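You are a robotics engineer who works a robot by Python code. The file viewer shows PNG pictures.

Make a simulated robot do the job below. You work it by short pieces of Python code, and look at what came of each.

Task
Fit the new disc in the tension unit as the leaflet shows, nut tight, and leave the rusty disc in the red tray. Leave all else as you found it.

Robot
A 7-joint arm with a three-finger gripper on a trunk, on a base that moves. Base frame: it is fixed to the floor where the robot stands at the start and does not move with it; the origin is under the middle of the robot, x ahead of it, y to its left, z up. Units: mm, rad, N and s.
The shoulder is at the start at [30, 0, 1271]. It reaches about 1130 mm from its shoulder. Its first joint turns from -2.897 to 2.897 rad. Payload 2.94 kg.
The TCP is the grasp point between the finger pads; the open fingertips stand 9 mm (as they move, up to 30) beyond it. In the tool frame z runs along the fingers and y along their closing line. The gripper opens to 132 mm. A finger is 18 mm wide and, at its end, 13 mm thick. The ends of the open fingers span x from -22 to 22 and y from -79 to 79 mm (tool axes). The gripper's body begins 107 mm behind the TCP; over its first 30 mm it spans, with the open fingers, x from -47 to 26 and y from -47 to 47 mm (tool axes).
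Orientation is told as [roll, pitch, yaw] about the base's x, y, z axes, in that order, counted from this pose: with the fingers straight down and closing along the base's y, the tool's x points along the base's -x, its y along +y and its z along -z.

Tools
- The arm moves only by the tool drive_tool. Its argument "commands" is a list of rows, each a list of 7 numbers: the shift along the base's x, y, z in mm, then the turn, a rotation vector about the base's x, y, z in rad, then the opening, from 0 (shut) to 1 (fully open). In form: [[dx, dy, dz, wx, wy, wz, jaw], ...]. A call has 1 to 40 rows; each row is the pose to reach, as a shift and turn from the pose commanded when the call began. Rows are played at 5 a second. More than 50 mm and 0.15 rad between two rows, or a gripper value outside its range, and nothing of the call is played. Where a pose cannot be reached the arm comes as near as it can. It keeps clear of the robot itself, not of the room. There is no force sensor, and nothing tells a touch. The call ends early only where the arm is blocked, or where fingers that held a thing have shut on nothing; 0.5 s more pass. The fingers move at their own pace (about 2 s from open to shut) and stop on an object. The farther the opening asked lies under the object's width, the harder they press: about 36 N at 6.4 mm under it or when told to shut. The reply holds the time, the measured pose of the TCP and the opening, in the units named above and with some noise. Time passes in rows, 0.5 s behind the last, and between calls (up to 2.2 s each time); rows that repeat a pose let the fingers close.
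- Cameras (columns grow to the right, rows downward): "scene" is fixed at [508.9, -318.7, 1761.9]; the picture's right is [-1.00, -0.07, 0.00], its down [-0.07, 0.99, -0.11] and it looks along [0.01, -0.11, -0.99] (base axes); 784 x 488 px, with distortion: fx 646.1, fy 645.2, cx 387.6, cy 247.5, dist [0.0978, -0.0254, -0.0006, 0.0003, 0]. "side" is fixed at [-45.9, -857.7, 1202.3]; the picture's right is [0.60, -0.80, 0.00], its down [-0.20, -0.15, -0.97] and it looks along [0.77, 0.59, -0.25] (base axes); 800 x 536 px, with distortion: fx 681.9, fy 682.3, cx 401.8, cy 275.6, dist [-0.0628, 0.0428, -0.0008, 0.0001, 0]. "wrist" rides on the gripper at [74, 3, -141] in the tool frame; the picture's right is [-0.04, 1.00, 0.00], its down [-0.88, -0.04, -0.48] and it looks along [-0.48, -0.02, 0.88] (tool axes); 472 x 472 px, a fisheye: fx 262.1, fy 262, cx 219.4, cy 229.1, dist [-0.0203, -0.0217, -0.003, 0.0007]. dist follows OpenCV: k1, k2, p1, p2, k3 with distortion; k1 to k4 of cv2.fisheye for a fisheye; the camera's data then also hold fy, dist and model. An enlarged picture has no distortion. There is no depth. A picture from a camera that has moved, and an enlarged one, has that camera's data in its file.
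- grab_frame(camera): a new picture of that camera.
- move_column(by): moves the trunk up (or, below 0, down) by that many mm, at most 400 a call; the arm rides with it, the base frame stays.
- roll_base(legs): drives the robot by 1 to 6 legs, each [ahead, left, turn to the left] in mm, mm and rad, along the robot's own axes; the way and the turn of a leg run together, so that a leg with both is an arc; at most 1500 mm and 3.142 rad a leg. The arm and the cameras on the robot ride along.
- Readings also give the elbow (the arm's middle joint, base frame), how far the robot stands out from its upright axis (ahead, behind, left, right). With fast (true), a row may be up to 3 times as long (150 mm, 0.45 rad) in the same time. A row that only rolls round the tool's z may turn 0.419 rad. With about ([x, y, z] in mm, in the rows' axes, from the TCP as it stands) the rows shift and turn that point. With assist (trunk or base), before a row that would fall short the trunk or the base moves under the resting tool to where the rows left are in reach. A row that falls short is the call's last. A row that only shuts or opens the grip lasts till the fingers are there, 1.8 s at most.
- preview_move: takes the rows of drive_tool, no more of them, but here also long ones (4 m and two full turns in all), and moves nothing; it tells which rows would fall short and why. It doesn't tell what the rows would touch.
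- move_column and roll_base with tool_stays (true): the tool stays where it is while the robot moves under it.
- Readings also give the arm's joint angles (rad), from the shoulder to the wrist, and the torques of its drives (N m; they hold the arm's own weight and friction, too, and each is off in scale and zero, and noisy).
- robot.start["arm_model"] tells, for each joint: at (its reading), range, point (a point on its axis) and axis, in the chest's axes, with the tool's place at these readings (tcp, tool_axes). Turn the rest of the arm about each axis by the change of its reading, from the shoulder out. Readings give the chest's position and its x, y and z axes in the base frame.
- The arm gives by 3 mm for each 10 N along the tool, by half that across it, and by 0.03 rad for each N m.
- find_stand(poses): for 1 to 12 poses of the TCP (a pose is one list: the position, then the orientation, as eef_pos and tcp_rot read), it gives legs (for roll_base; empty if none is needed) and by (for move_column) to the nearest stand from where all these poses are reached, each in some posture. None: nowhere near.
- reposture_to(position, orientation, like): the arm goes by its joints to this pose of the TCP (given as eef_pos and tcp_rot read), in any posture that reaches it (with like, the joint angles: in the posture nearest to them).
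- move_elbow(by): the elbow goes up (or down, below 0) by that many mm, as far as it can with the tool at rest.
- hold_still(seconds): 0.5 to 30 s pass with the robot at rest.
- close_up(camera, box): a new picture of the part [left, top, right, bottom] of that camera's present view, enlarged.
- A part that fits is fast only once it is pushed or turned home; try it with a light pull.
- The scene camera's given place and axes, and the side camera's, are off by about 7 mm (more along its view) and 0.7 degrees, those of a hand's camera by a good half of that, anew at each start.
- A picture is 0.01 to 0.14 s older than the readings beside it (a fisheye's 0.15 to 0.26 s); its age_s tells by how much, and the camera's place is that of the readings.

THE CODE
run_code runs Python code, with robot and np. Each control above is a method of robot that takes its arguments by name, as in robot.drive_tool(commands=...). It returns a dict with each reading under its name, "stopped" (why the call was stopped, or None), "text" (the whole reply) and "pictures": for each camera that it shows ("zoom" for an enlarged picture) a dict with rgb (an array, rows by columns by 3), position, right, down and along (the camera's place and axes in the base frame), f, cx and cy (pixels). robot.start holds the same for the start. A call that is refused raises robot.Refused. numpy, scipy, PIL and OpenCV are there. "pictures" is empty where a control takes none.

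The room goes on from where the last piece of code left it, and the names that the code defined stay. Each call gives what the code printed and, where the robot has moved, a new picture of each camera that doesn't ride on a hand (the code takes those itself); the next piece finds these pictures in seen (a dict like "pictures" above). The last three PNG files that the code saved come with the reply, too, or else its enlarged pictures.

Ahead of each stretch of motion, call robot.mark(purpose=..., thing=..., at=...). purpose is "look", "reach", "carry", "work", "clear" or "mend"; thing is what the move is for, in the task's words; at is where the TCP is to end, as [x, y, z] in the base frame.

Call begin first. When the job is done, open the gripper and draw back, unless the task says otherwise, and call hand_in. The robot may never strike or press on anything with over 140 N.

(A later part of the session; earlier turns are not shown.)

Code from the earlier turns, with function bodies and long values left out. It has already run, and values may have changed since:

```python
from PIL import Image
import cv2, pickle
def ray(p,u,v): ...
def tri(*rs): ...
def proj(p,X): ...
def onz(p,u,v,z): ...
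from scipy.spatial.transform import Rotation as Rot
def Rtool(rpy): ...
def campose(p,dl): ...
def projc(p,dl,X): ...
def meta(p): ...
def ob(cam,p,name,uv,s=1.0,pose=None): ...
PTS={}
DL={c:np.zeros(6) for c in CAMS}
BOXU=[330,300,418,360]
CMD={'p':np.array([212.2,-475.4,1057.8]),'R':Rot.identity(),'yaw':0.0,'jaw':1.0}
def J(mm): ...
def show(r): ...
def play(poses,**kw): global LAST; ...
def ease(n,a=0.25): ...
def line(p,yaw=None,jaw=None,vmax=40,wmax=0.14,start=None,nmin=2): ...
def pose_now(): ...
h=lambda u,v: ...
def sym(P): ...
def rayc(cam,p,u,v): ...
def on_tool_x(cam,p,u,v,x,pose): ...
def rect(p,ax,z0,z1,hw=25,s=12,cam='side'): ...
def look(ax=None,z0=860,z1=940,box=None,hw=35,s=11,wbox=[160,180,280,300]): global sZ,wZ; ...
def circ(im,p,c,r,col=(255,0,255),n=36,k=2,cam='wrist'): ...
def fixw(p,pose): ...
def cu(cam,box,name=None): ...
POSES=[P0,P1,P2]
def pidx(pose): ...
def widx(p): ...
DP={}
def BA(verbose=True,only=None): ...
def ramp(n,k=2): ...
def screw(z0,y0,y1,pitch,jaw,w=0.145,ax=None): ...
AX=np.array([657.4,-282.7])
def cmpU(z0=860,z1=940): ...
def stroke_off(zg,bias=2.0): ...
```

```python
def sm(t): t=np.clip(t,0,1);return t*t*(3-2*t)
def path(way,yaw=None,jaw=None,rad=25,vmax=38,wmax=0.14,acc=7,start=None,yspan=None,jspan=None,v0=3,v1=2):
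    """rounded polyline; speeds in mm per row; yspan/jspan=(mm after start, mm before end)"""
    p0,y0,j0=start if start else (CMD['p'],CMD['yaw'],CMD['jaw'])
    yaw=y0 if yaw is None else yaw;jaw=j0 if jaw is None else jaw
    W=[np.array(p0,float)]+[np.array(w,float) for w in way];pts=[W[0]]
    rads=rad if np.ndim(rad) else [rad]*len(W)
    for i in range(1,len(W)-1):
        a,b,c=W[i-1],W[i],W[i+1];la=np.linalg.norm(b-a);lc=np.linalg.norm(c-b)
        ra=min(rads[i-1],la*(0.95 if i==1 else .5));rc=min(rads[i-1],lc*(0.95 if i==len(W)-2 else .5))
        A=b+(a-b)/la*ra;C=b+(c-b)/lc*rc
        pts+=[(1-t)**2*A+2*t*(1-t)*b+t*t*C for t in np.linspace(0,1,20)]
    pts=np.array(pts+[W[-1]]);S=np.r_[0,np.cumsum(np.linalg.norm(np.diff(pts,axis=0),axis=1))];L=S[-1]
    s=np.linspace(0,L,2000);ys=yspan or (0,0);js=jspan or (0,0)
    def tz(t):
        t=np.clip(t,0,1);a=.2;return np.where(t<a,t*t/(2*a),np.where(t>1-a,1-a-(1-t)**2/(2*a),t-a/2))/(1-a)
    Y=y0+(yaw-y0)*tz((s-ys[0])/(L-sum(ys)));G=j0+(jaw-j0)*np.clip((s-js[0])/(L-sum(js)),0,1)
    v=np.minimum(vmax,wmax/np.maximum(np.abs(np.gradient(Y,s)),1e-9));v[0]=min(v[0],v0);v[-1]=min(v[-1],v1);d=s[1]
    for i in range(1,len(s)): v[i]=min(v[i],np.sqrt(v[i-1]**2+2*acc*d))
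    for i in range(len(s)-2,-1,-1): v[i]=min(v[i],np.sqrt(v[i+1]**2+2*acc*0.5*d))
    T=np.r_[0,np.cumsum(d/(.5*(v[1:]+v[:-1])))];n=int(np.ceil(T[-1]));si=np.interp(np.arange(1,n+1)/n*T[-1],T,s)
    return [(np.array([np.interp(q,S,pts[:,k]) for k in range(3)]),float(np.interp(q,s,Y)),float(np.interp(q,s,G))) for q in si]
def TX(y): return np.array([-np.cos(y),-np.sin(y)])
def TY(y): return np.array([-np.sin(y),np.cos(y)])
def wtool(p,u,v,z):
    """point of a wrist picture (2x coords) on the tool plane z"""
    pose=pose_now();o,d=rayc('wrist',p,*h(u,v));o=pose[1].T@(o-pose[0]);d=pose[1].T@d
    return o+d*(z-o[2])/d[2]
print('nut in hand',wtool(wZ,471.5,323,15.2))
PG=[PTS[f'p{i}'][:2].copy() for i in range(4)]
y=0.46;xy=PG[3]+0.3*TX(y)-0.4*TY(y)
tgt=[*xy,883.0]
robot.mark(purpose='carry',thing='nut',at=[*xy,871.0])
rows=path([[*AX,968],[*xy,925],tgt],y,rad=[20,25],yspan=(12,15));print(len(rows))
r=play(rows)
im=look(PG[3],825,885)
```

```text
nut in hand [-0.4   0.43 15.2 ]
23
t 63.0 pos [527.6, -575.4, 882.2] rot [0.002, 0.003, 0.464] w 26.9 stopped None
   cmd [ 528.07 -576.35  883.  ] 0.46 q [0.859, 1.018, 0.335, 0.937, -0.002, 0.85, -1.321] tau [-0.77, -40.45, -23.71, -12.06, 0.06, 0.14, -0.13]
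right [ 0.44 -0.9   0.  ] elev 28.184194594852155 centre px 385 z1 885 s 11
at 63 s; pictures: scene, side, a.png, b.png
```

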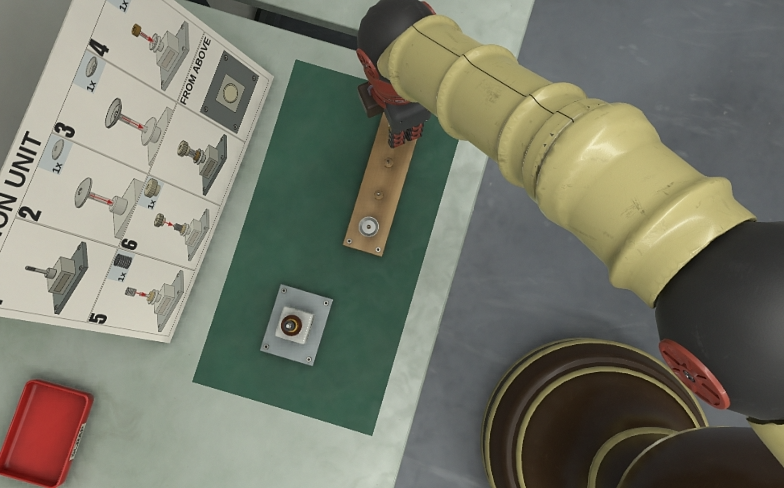

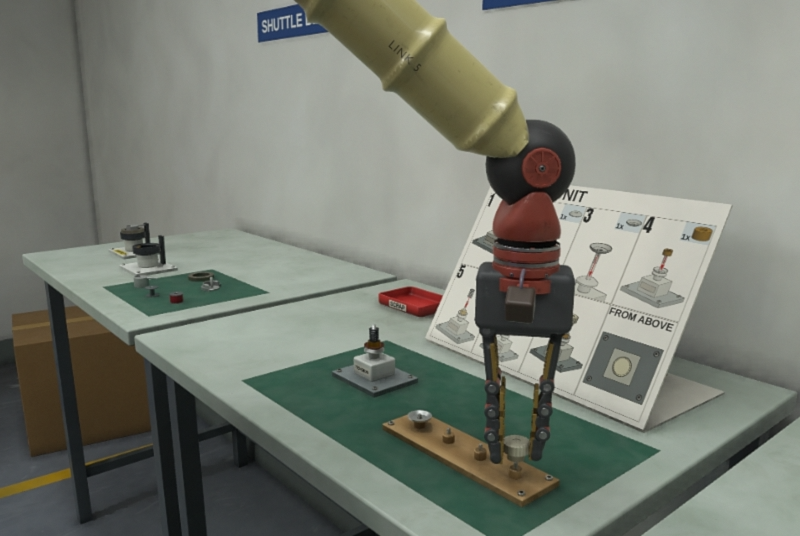

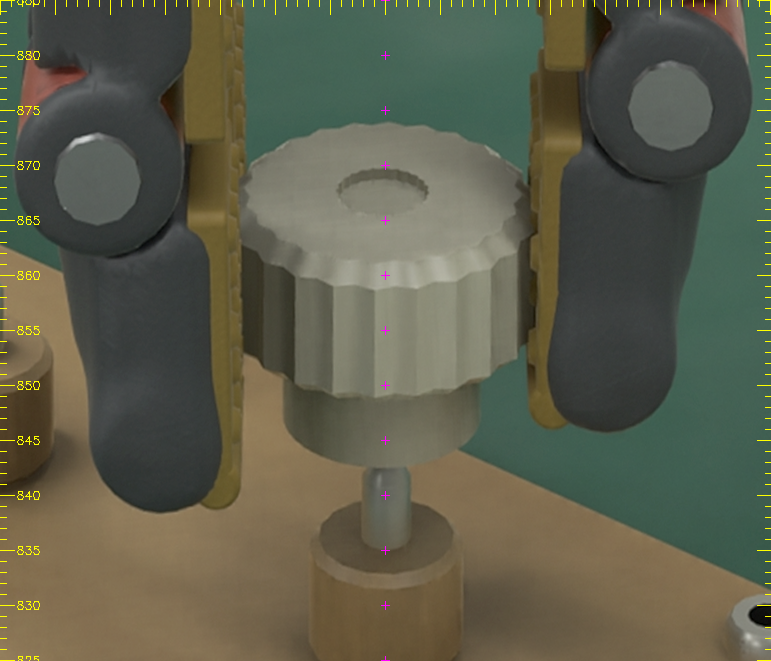

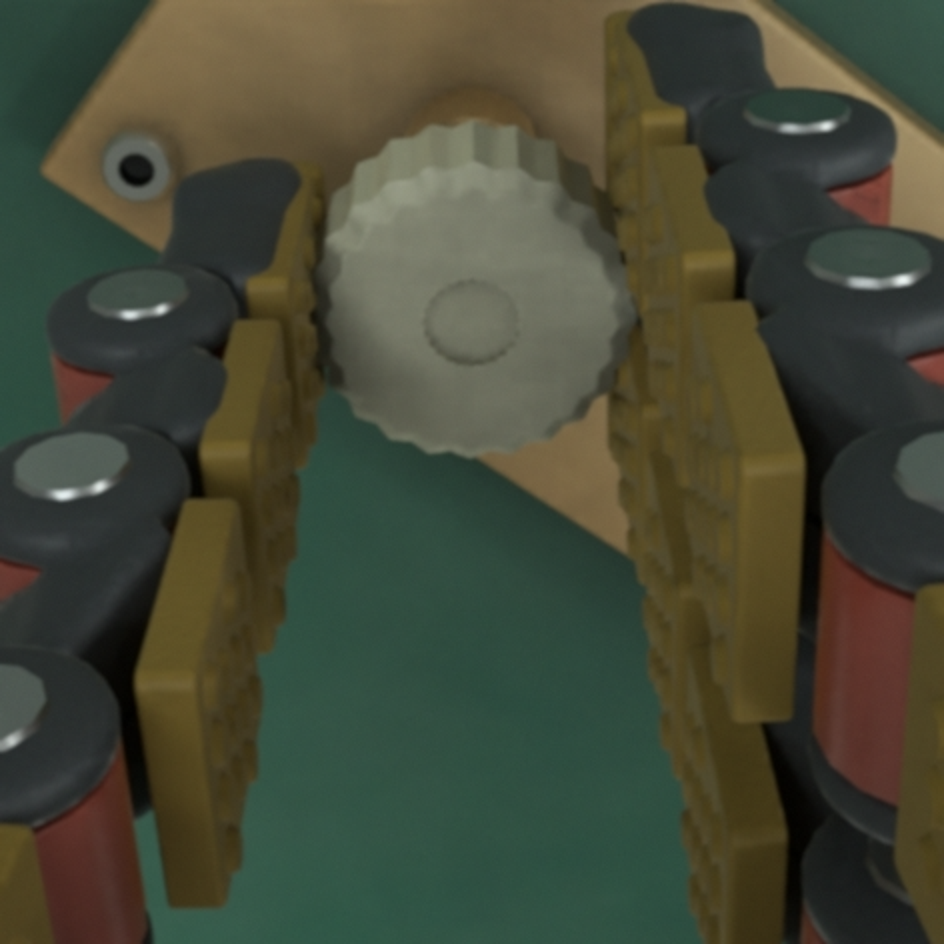

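```python
P4=pose_now();POSES.append(P4)
w4z=wZ;s4z=sZ
def wide(box=[110,70,330,290]):
    w=cu('wrist',box);im=np.array(Image.fromarray(w['rgb']).resize((944,944),Image.BICUBIC))
    for n in PTS:
        if n[0] in 'spm':
            u,v=projc(w,DL['wrist'],PTS[n])*2+.5
            if 0<u<944 and 0<v<944: cv2.circle(im,(int(round(u)),int(round(v))),1,(255,0,255),-1);print(n,round(u,1),round(v,1))
    Image.fromarray(im).save('b.png');return w
w4=wide([130,50,350,270])
s4=cu('side',[462,375,582,475],'a.png')
sS=cu('side',BOXU);Image.fromarray(rect(sS,AX,855,915,20,15)).save('c.png')
pS=cu('scene',[240,275,355,375])
```

```text
s2 324.6 563.0
s3 220.3 708.4
p1 661.9 934.9
p2 521.9 837.5
p3 361.6 725.7
m1 375.6 154.4
right [ 0.63 -0.77  0.  ] elev 19.063641243284106 centre px 300 z1 915 s 15
at 63 s; pictures: b.png, a.png, c.png
```

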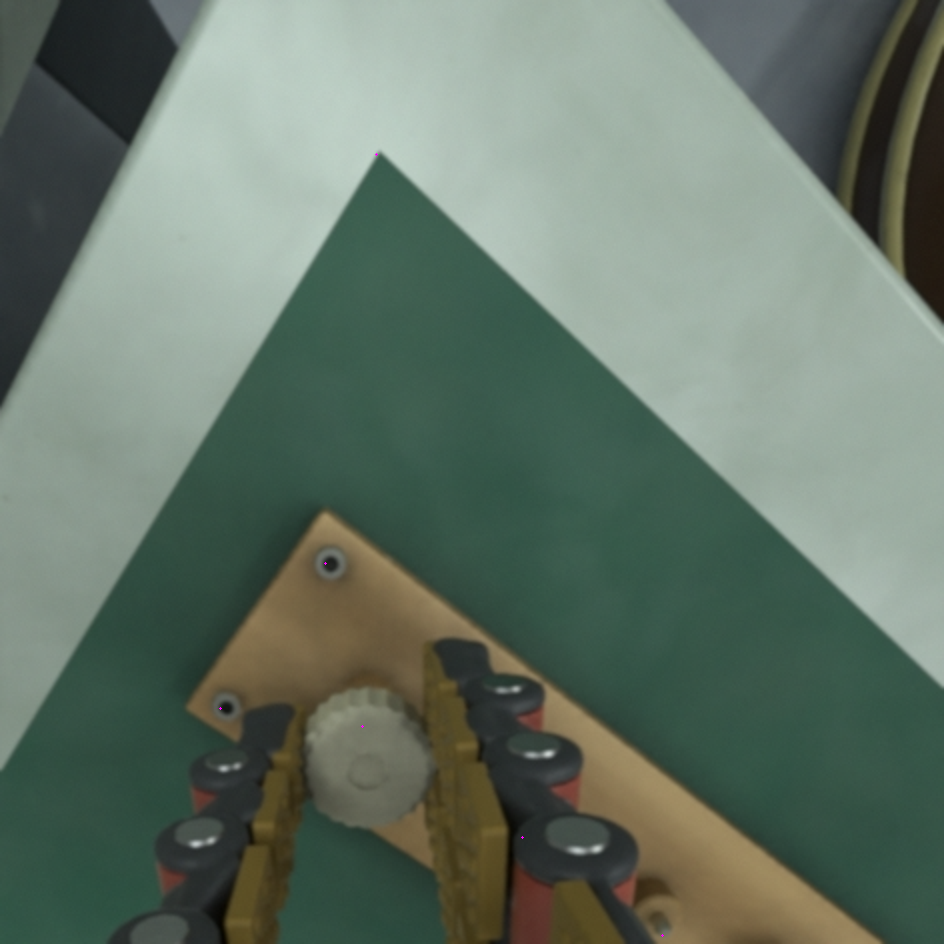

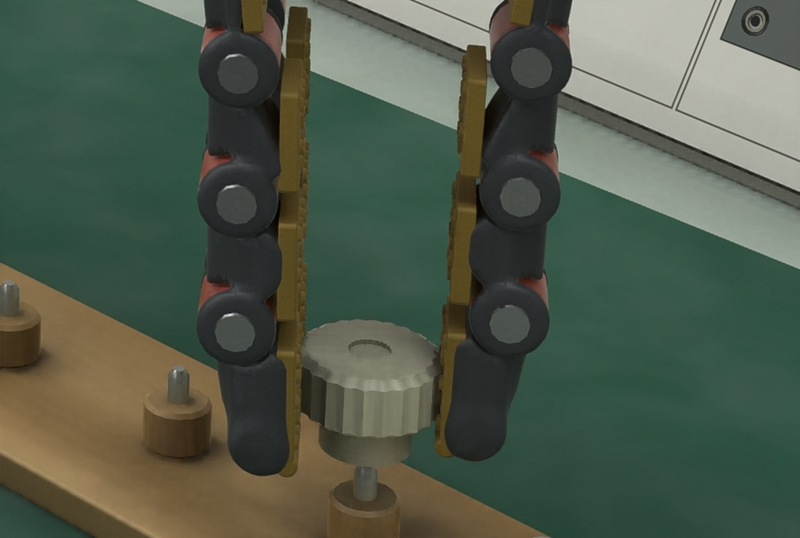

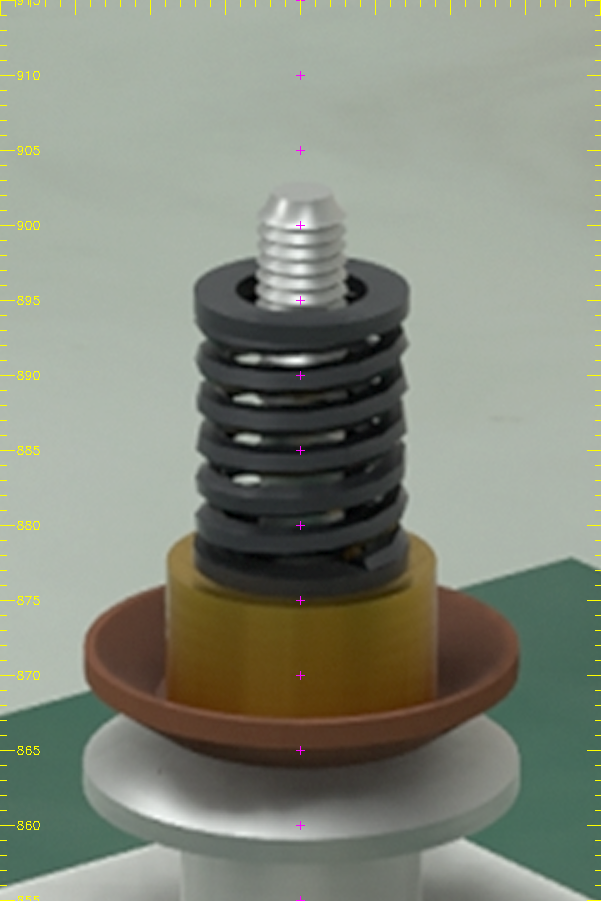

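```python
for n,uv in [('s2',(330.5,563.5)),('s3',(226.5,708.5)),('m1',(380,150))]: ob('wrist',w4,n,h(*uv),0.6)
ob('wrist',w4z,'s3',h(136,170),1)
PTS['nutH']=np.array([-.4,.4,15.2]);ob('wrist',w4z,'nutH',h(471.5,322.5),1,P4);ob('side',s4,'nutH',(370,349.5),1,P4)
for k,(sa,sc_) in {1:((235,332.5),(510,324)),2:((236,204),(519.5,197)),3:((237.5,73.5),(531.5,68))}.items():
    ob('side',s4,f'k{k}A',(sa[0]-1.3,sa[1]),1.2,P4);ob('side',s4,f'k{k}C',(sc_[0]+1.3,sc_[1]),1.2,P4)
BA()
nutW=P4[0]+DP[4][:3]+Rot.from_rotvec(DP[4][3:6]*1e-3).apply(P4[1]@PTS['nutH']);print('nut top',nutW,'minus pin',nutW-PTS['p3'],'hand-cmd',P4[0]+DP[4][:3]-CMD['p'])
```

```text
cost 51.50796514209844 362
[[  0.16   0.01   0.25   1.28  -3.67  -0.17  -2.49]
 [  0.4    0.11  -0.01   0.3   -2.21  -0.89  -1.65]
 [ -0.17   0.64   0.07   1.22   0.55   0.57  15.57]
 [ -0.49  -0.48  -0.93  -0.66   0.08  -0.13 -14.46]
 [  0.05  -0.2    0.23  -1.15  -0.36  -0.41   0.7 ]]
scene [ -7.52   3.4   -5.77 -14.22 -11.01  10.66] [2.88 2.17 1.22 2.35 3.09 1.23]
side [-0.87  3.9  -4.93  7.54  7.76  3.15] [0.94 0.96 0.99 1.68 1.1  1.2 ]
wrist [-0.38 -3.79  2.82 -3.61  3.17  0.33] [0.21 0.55 0.83 1.6  1.33 1.86]
scrF [ 616.62 -316.13  829.96] [0.27 0.27 1.14]
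scrL [ 635.71 -234.31  829.96] [0.3  0.31 1.16]
scrR [ 678.97 -330.65  829.94] [0.27 0.27 1.16]
nut [ 657.24 -282.55  916.78] [0.24 0.25 1.08]
s1 [ 546.48 -398.17  829.55] [0.37 0.34 1.03]
s2 [ 500.67 -596.39  829.37] [0.38 0.36 1.02]
s3 [ 543.52 -605.97  829.44] [0.4  0.36 1.03]
p0 [ 561.85 -429.42  844.12] [0.48 0.41 1.  ]
p1 [ 550.56 -478.08  844.03] [0.48 0.39 1.  ]
p2 [ 539.22 -526.83  843.97] [0.5  0.39 0.99]
p3 [ 527.88 -575.26  843.98] [0.52 0.4  0.99]
scrB [ 698.09 -248.83  829.92] [0.31 0.32 1.17]
j1Cm [ -9.75 -34.84   1.85] [0.24 0.14 1.  ]
j1B [-22.75  34.76   1.87] [0.23 0.14 1.  ]
j1Cp [  9.76 -34.87   1.84] [0.22 0.15 1.01]
j1A [22.75 34.79  1.87] [0.21 0.14 1.  ]
tA [22.08 22.16 29.  ] [0.54 0.31 2.03]
tC [  8.94 -21.84  29.6 ] [0.55 0.32 1.78]
s0 [ 589.1  -407.97  829.45] [0.57 0.56 1.04]
nut3 [ 657.25 -282.54  917.42] [0.25 0.25 1.08]
nutH [-0.37  0.37 14.35] [0.36 0.16 1.09]
nut top [ 527.77 -575.11  868.08] minus pin [-0.11  0.15 24.1 ] hand-cmd [-0.42  0.75 -0.57]
at 63 s; pictures: none, as the robot has not moved
```

```python
PG=[PTS[f'p{i}'][:2].copy() for i in range(4)]
AX=np.array([657.3,-282.6])
tgt=CMD['p']+[0.15,-0.25,-11.2]
r=play(line(tgt,vmax=3.5))
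im=look(PG[3],825,885)
```

```text
t 64.5 pos [529.0, -576.1, 871.1] rot [0.003, 0.003, 0.464] w 26.9 stopped None
   cmd [ 528.22 -576.6   871.8 ] 0.46 q [0.859, 1.047, 0.305, 0.951, -0.002, 0.834, -1.321] tau [0.35, -40.48, -22.99, -11.53, -0.22, 0.02, -0.16]
right [ 0.44 -0.9   0.  ] elev 28.11139916007779 centre px 385 z1 885 s 11
at 64 s; pictures: scene, side, a.png, b.png
```

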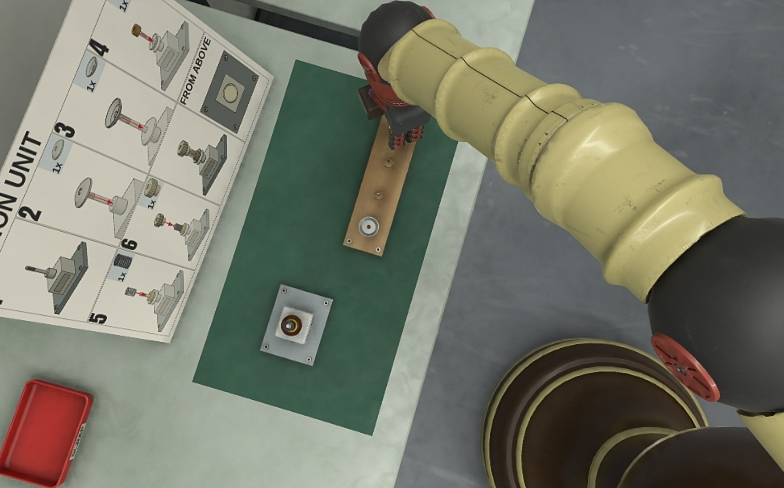

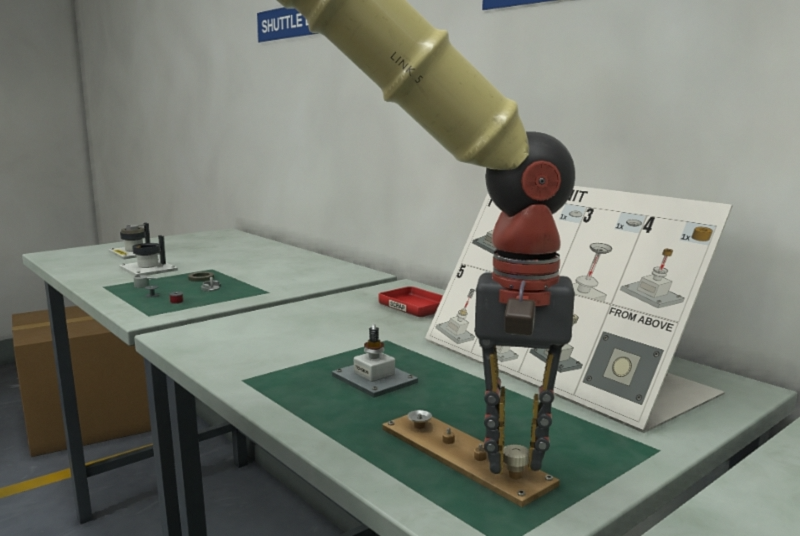

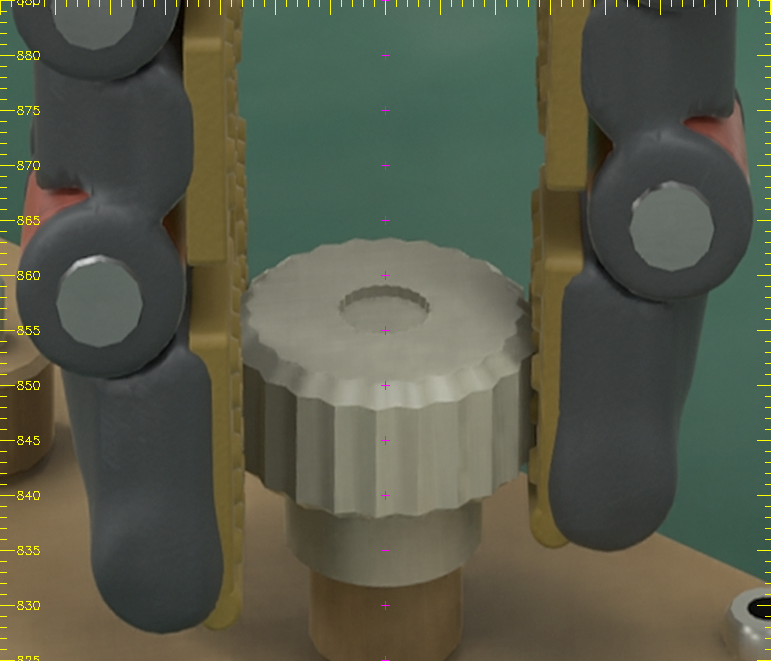

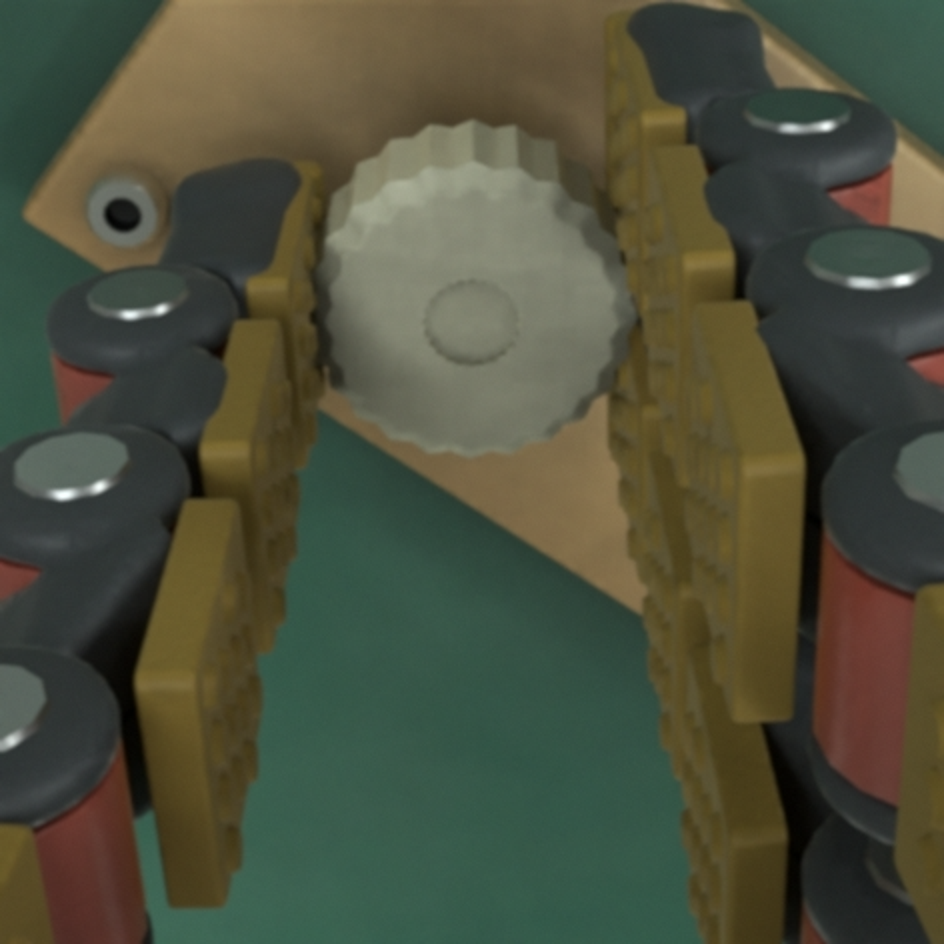

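```python
NUTPOSE=(CMD['p'].copy(),CMD['yaw'])
def release_and_go(thing,openmm,way,yaw,jaw,nextthing,purpose='reach',up=30,**kw):
    st=(CMD['p'].copy(),CMD['yaw'],J(openmm))
    robot.mark(purpose='clear',thing=thing,at=[float(v) for v in st[0]])
    play([st])
    robot.mark(purpose=purpose,thing=nextthing,at=[float(v) for v in way[-1]])
    rows=path(way,yaw,jaw,yspan=(up,30),jspan=(up+10,60),**kw);print(len(rows))
    return play(rows)
r=release_and_go('nut',38,[[*CMD['p'][:2],925],[*AX,965],[*AX,917.2]],0.68,J(26),'spring',rad=[25,25])
im=look(AX,860,920)
Image.fromarray(rect(cu('side',[470,430,560,490]),PG[3],825,870,25,12)).save('c.png')
```

```text
t 65.2 pos [529.1, -576.1, 870.8] rot [0.003, 0.003, 0.464] w 38.4 stopped None
   cmd [ 528.22 -576.6   871.8 ] 0.46 q [0.859, 1.051, 0.304, 0.949, -0.002, 0.838, -1.321] tau [0.02, -41.06, -23.31, -10.75, -0.07, 0.13, -0.04]
18
t 69.2 pos [657.1, -282.5, 916.7] rot [0.0, 0.001, 0.678] w 26.9 stopped None
   cmd [ 657.3 -282.6  917.2] 0.68 q [0.426, 0.768, 0.429, 1.229, 0.003, 0.709, -1.107] tau [0.54, -36.32, -22.34, -10.54, -0.15, -0.01, -0.12]
right [ 0.63 -0.77  0.  ] elev 18.718258119376838 centre px 385 z1 920 s 11
right [ 0.44 -0.9   0.  ] elev 28.626942986994294 centre px 300 z1 870 s 12
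at 69 s; pictures: scene, side, a.png, b.png, c.png
```

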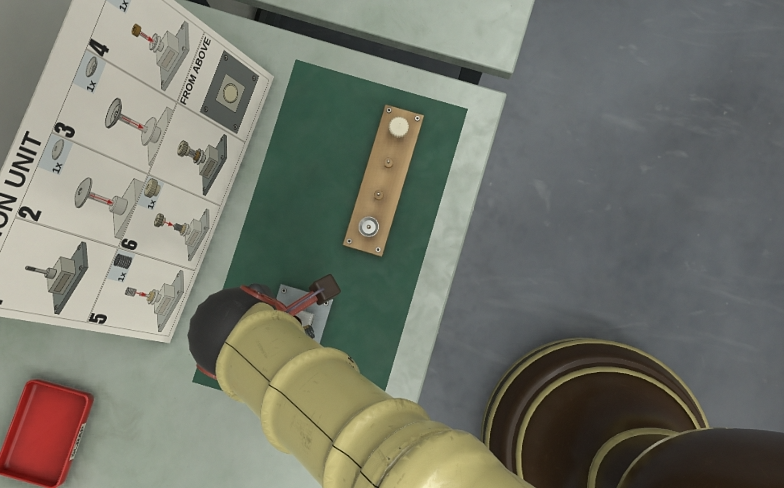

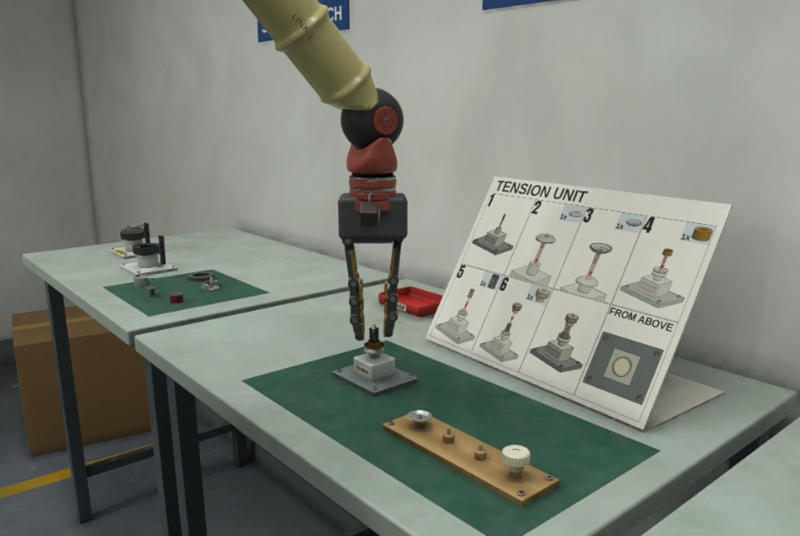

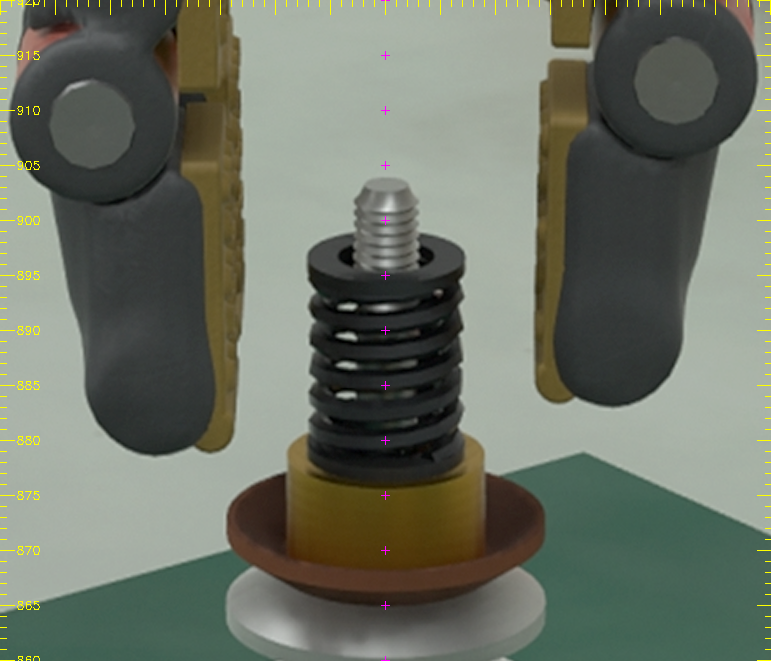

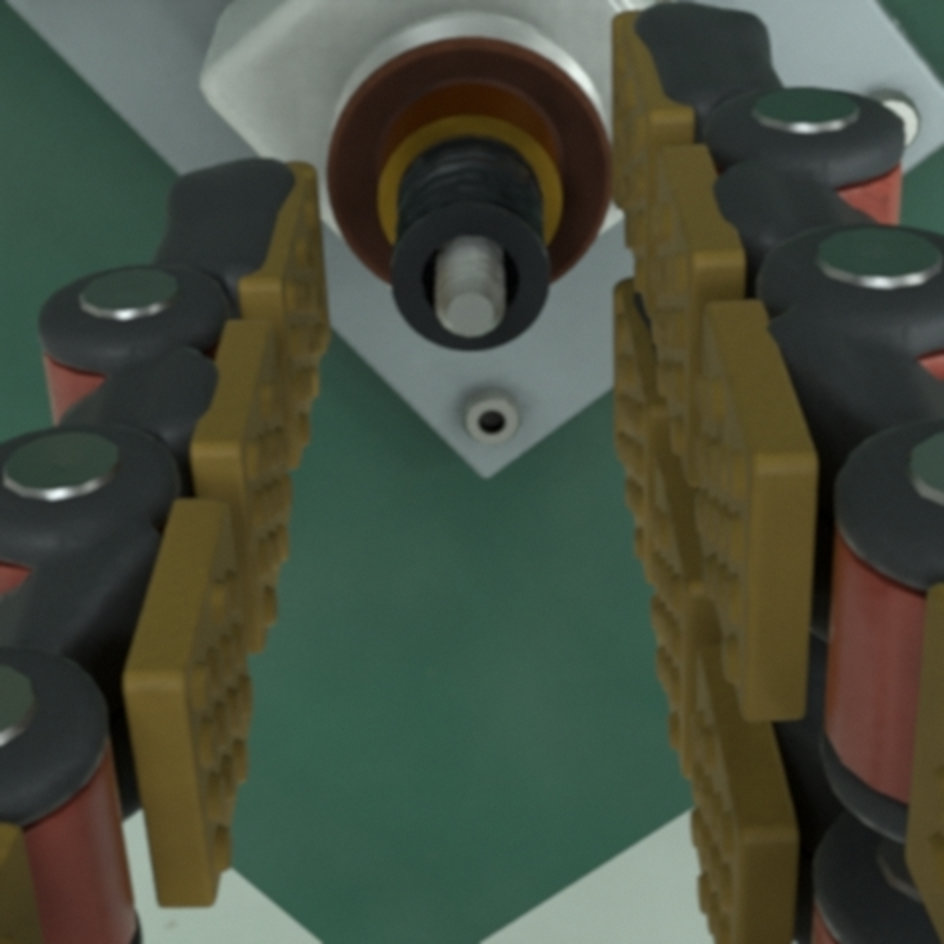

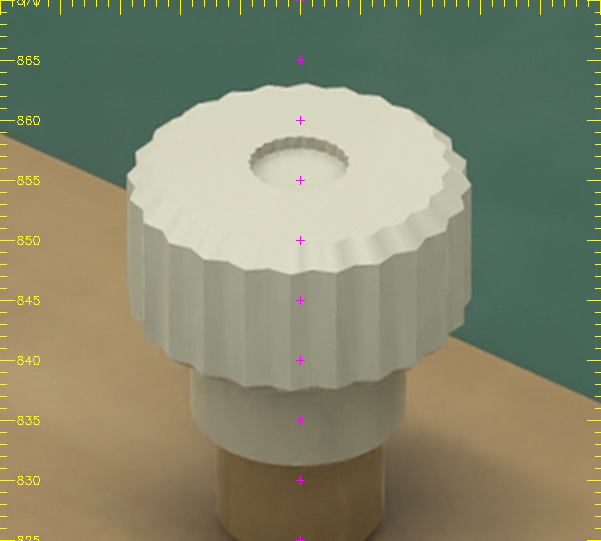

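```python
print(wtool(wZ,470.5,314,15.2))
r=play([(CMD['p'].copy(),CMD['yaw'],J(7))])
im=look(AX,860,920)
REF={'spring':(dict(CMD),sZ,wZ)}
```

```text
[ 0.02  0.33 15.2 ]
t 70.7 pos [657.5, -282.8, 916.7] rot [0.004, 0.0, 0.68] w 12.3 stopped None
   cmd [ 657.3 -282.6  917.2] 0.68 q [0.426, 0.773, 0.426, 1.225, 0.005, 0.716, -1.108] tau [0.02, -35.69, -21.68, -9.47, -0.09, 0.05, -0.11]
right [ 0.63 -0.77  0.  ] elev 18.718258119376838 centre px 385 z1 920 s 11
at 71 s; pictures: scene, side, a.png, b.png
```

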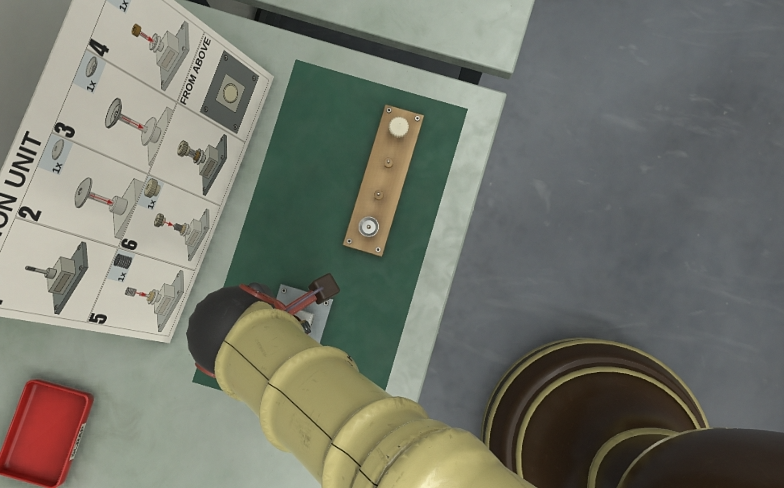

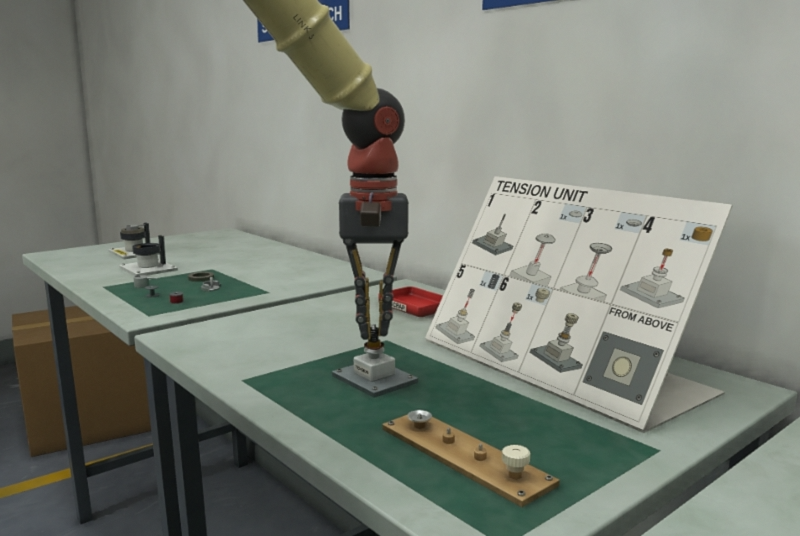

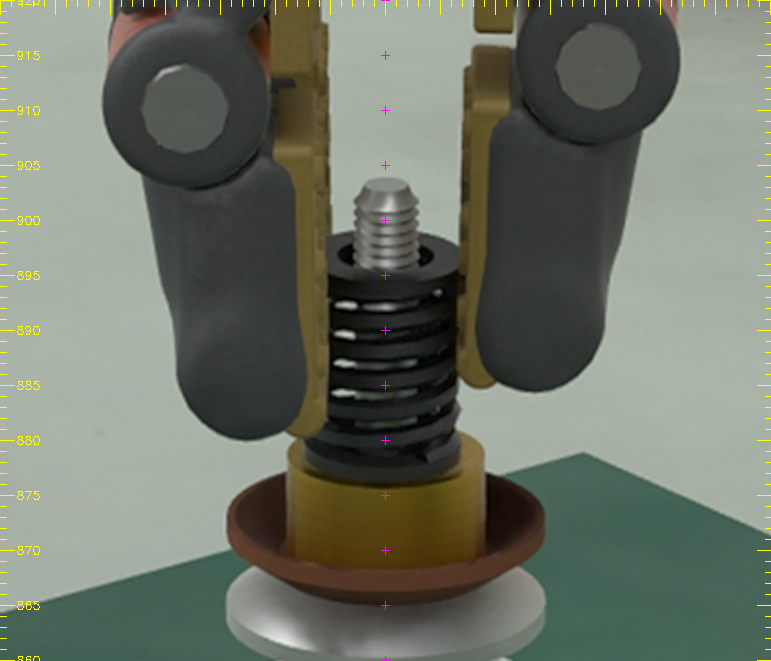

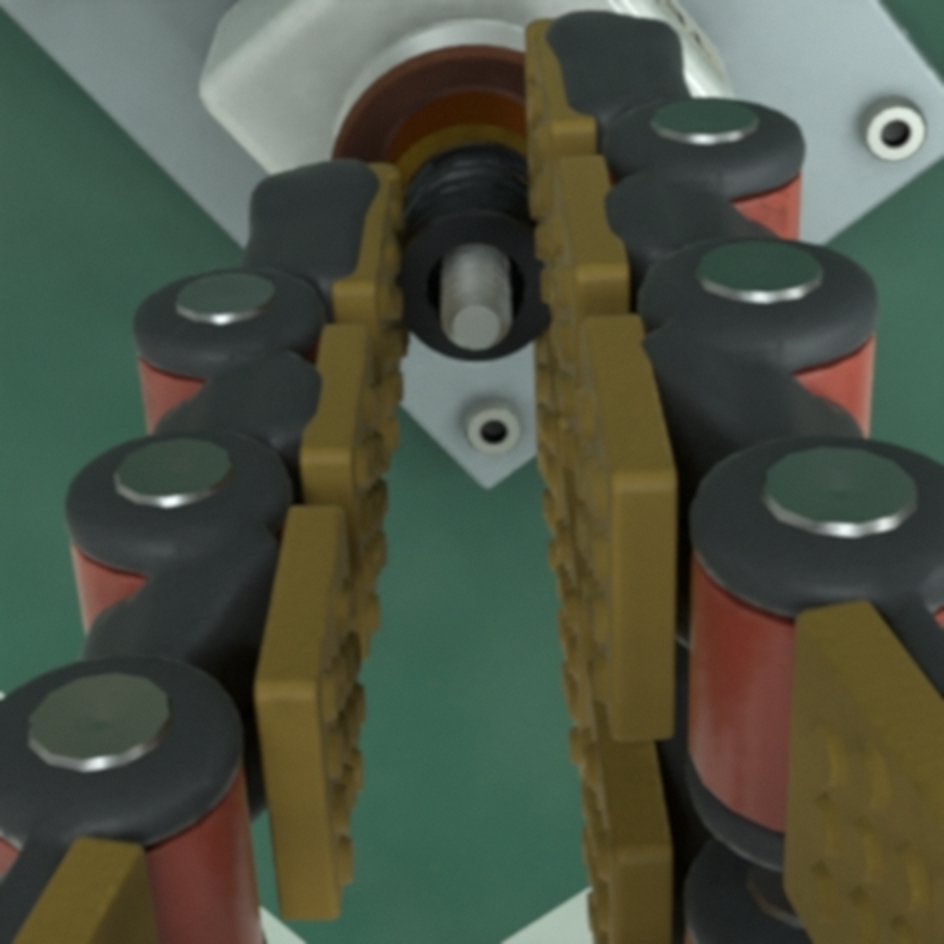

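```python
_path=path
def path(way,*a,**k):
    k.setdefault('v1',0.05)
    rows=_path(way,*a,**k)
    p,y,j=rows[-1];q=rows[-2][0]
    return rows[:-1]+[(p+(q-p)*0.2,y,j),(p,y,j)]
y=0.68;xy=PG[1]-0.9*TY(y)+[0.2,-0.6]
tgt=[*xy,876.0]
robot.mark(purpose='carry',thing='spring',at=tgt)
rows=path([[*AX,968],[*xy,925],tgt],y,rad=[20,25],acc=4,v0=2);print(len(rows))
for q in rows: print(q[0],end=' ')
r=play(rows)
im=look(PG[1],825,885)
```

```text
23
[ 657.3  -282.6   920.95] [ 657.3  -282.6   928.38] [ 657.3  -282.6   939.48] [ 657.01 -283.13  954.21] [ 650.84 -294.59  964.81] [ 640.51 -313.78  961.19] [ 628.5  -336.07  956.32] [ 616.08 -359.14  951.28] [ 604.52 -380.61  946.58] [ 593.8  -400.5   942.24] [ 583.95 -418.8   938.24] [ 574.95 -435.51  934.59] [ 566.8  -450.64  931.28] [ 559.58 -464.04  927.73] [ 554.26 -473.93  919.95] [ 551.8  -478.49  909.27] [ 551.32 -479.38  899.19] [ 551.32 -479.38  890.88] [ 551.32 -479.38  884.41] [ 551.32 -479.38  879.77] [ 551.32 -479.38  876.97] [ 551.32 -479.38  876.19] [ 551.32 -479.38  876.  ] t 75.4 pos [551.3, -477.7, 874.7] rot [0.0, 0.003, 0.679] w 12.3 stopped None
   cmd [ 551.32 -479.38  876.  ] 0.68 q [0.744, 0.881, 0.417, 1.127, -0.002, 0.71, -1.419] tau [0.56, -39.03, -22.8, -9.78, 0.08, 0.1, -0.21]
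right [ 0.54 -0.84  0.  ] elev 25.810000930364716 centre px 385 z1 885 s 11
at 75 s; pictures: scene, side, a.png, b.png
```

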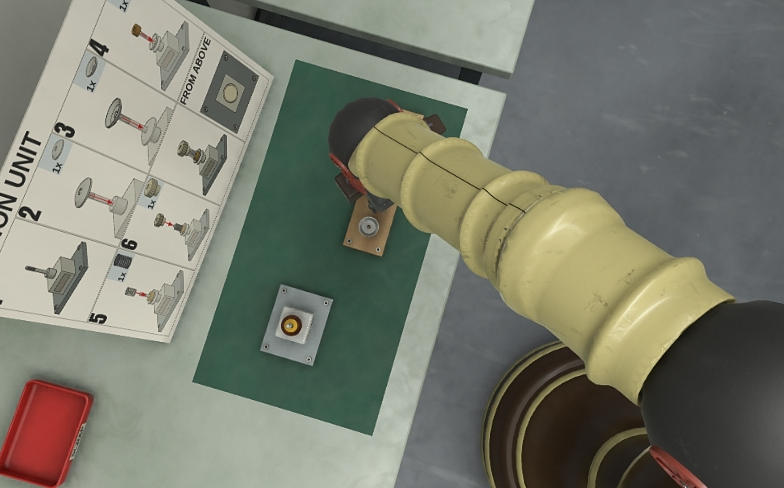

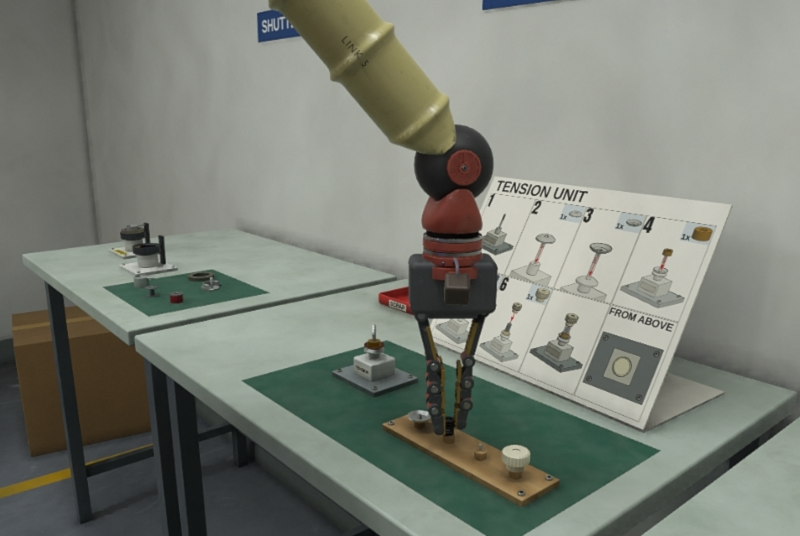

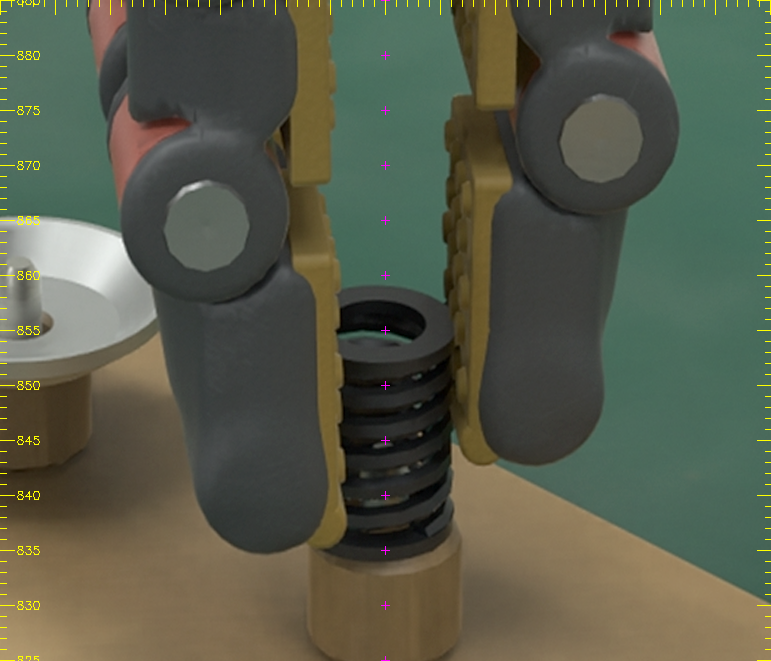

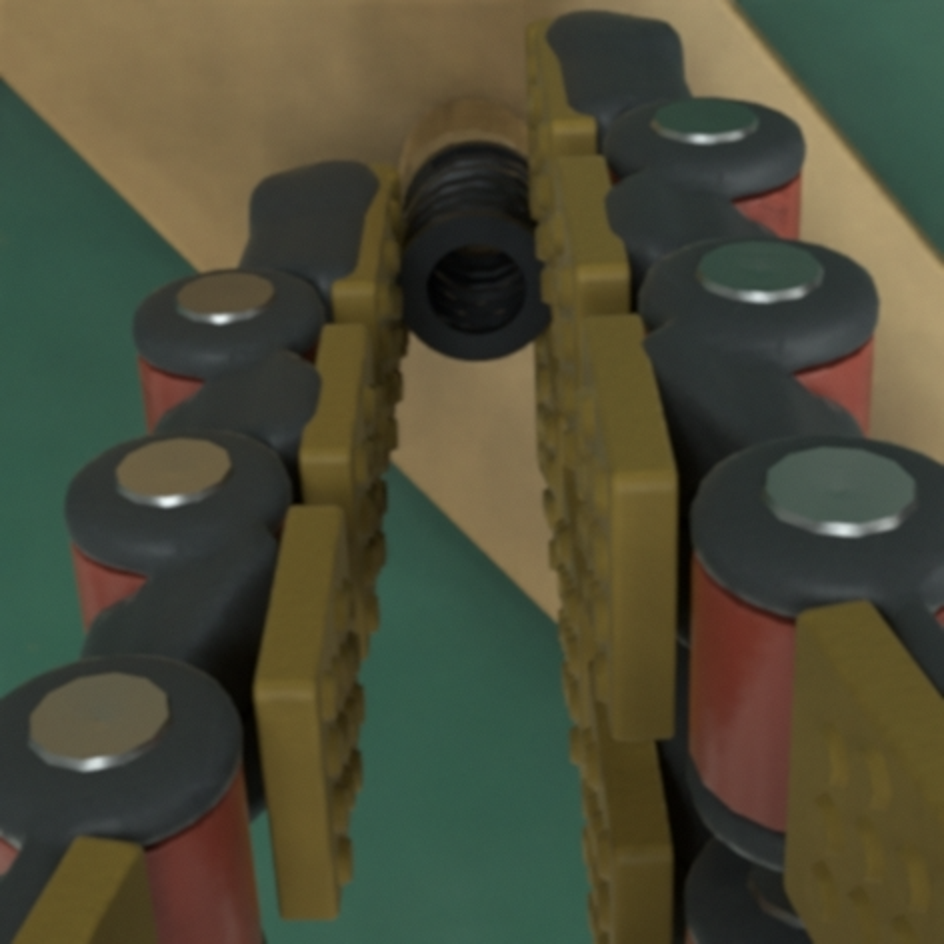

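```python
tgt=CMD['p']+[0.0,-0.8,-0.7]
r=play([(tgt,CMD['yaw'],CMD['jaw'])])
SPRPOSE=(CMD['p'].copy(),CMD['yaw'])
r=release_and_go('spring',23,[[*CMD['p'][:2],925],[*AX,965],[*AX,905.5]],0.68,J(27),'spacer',rad=[25,25])
im=look(AX,855,915)
Image.fromarray(rect(cu('side',[405,400,495,460]),PG[1],825,870,25,12)).save('c.png')
```

```text
t 75.8 pos [551.1, -479.1, 874.4] rot [0.0, 0.003, 0.679] w 12.3 stopped None
   cmd [ 551.32 -480.18  875.3 ] 0.68 q [0.744, 0.883, 0.417, 1.126, -0.002, 0.712, -1.421] tau [0.31, -37.54, -22.12, -10.45, 0.0, 0.14, -0.18]
t 76.6 pos [551.1, -479.4, 874.3] rot [0.002, 0.003, 0.679] w 22.4 stopped None
   cmd [ 551.32 -480.18  875.3 ] 0.68 q [0.745, 0.885, 0.415, 1.124, -0.002, 0.714, -1.421] tau [-0.51, -37.63, -22.72, -9.76, -0.08, 0.11, -0.03]
18
t 80.8 pos [657.6, -281.4, 903.9] rot [0.005, -0.001, 0.678] w 25.9 stopped None
   cmd [ 657.3 -282.6  905.5] 0.68 q [0.426, 0.798, 0.415, 1.227, 0.007, 0.7, -1.11] tau [-0.57, -37.18, -20.55, -11.26, -0.16, 0.01, -0.1]
right [ 0.63 -0.77  0.  ] elev 18.998904123696597 centre px 385 z1 915 s 11
right [ 0.54 -0.84  0.  ] elev 26.296553698164956 centre px 300 z1 870 s 12
at 81 s; pictures: scene, side, a.png, b.png, c.png
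```

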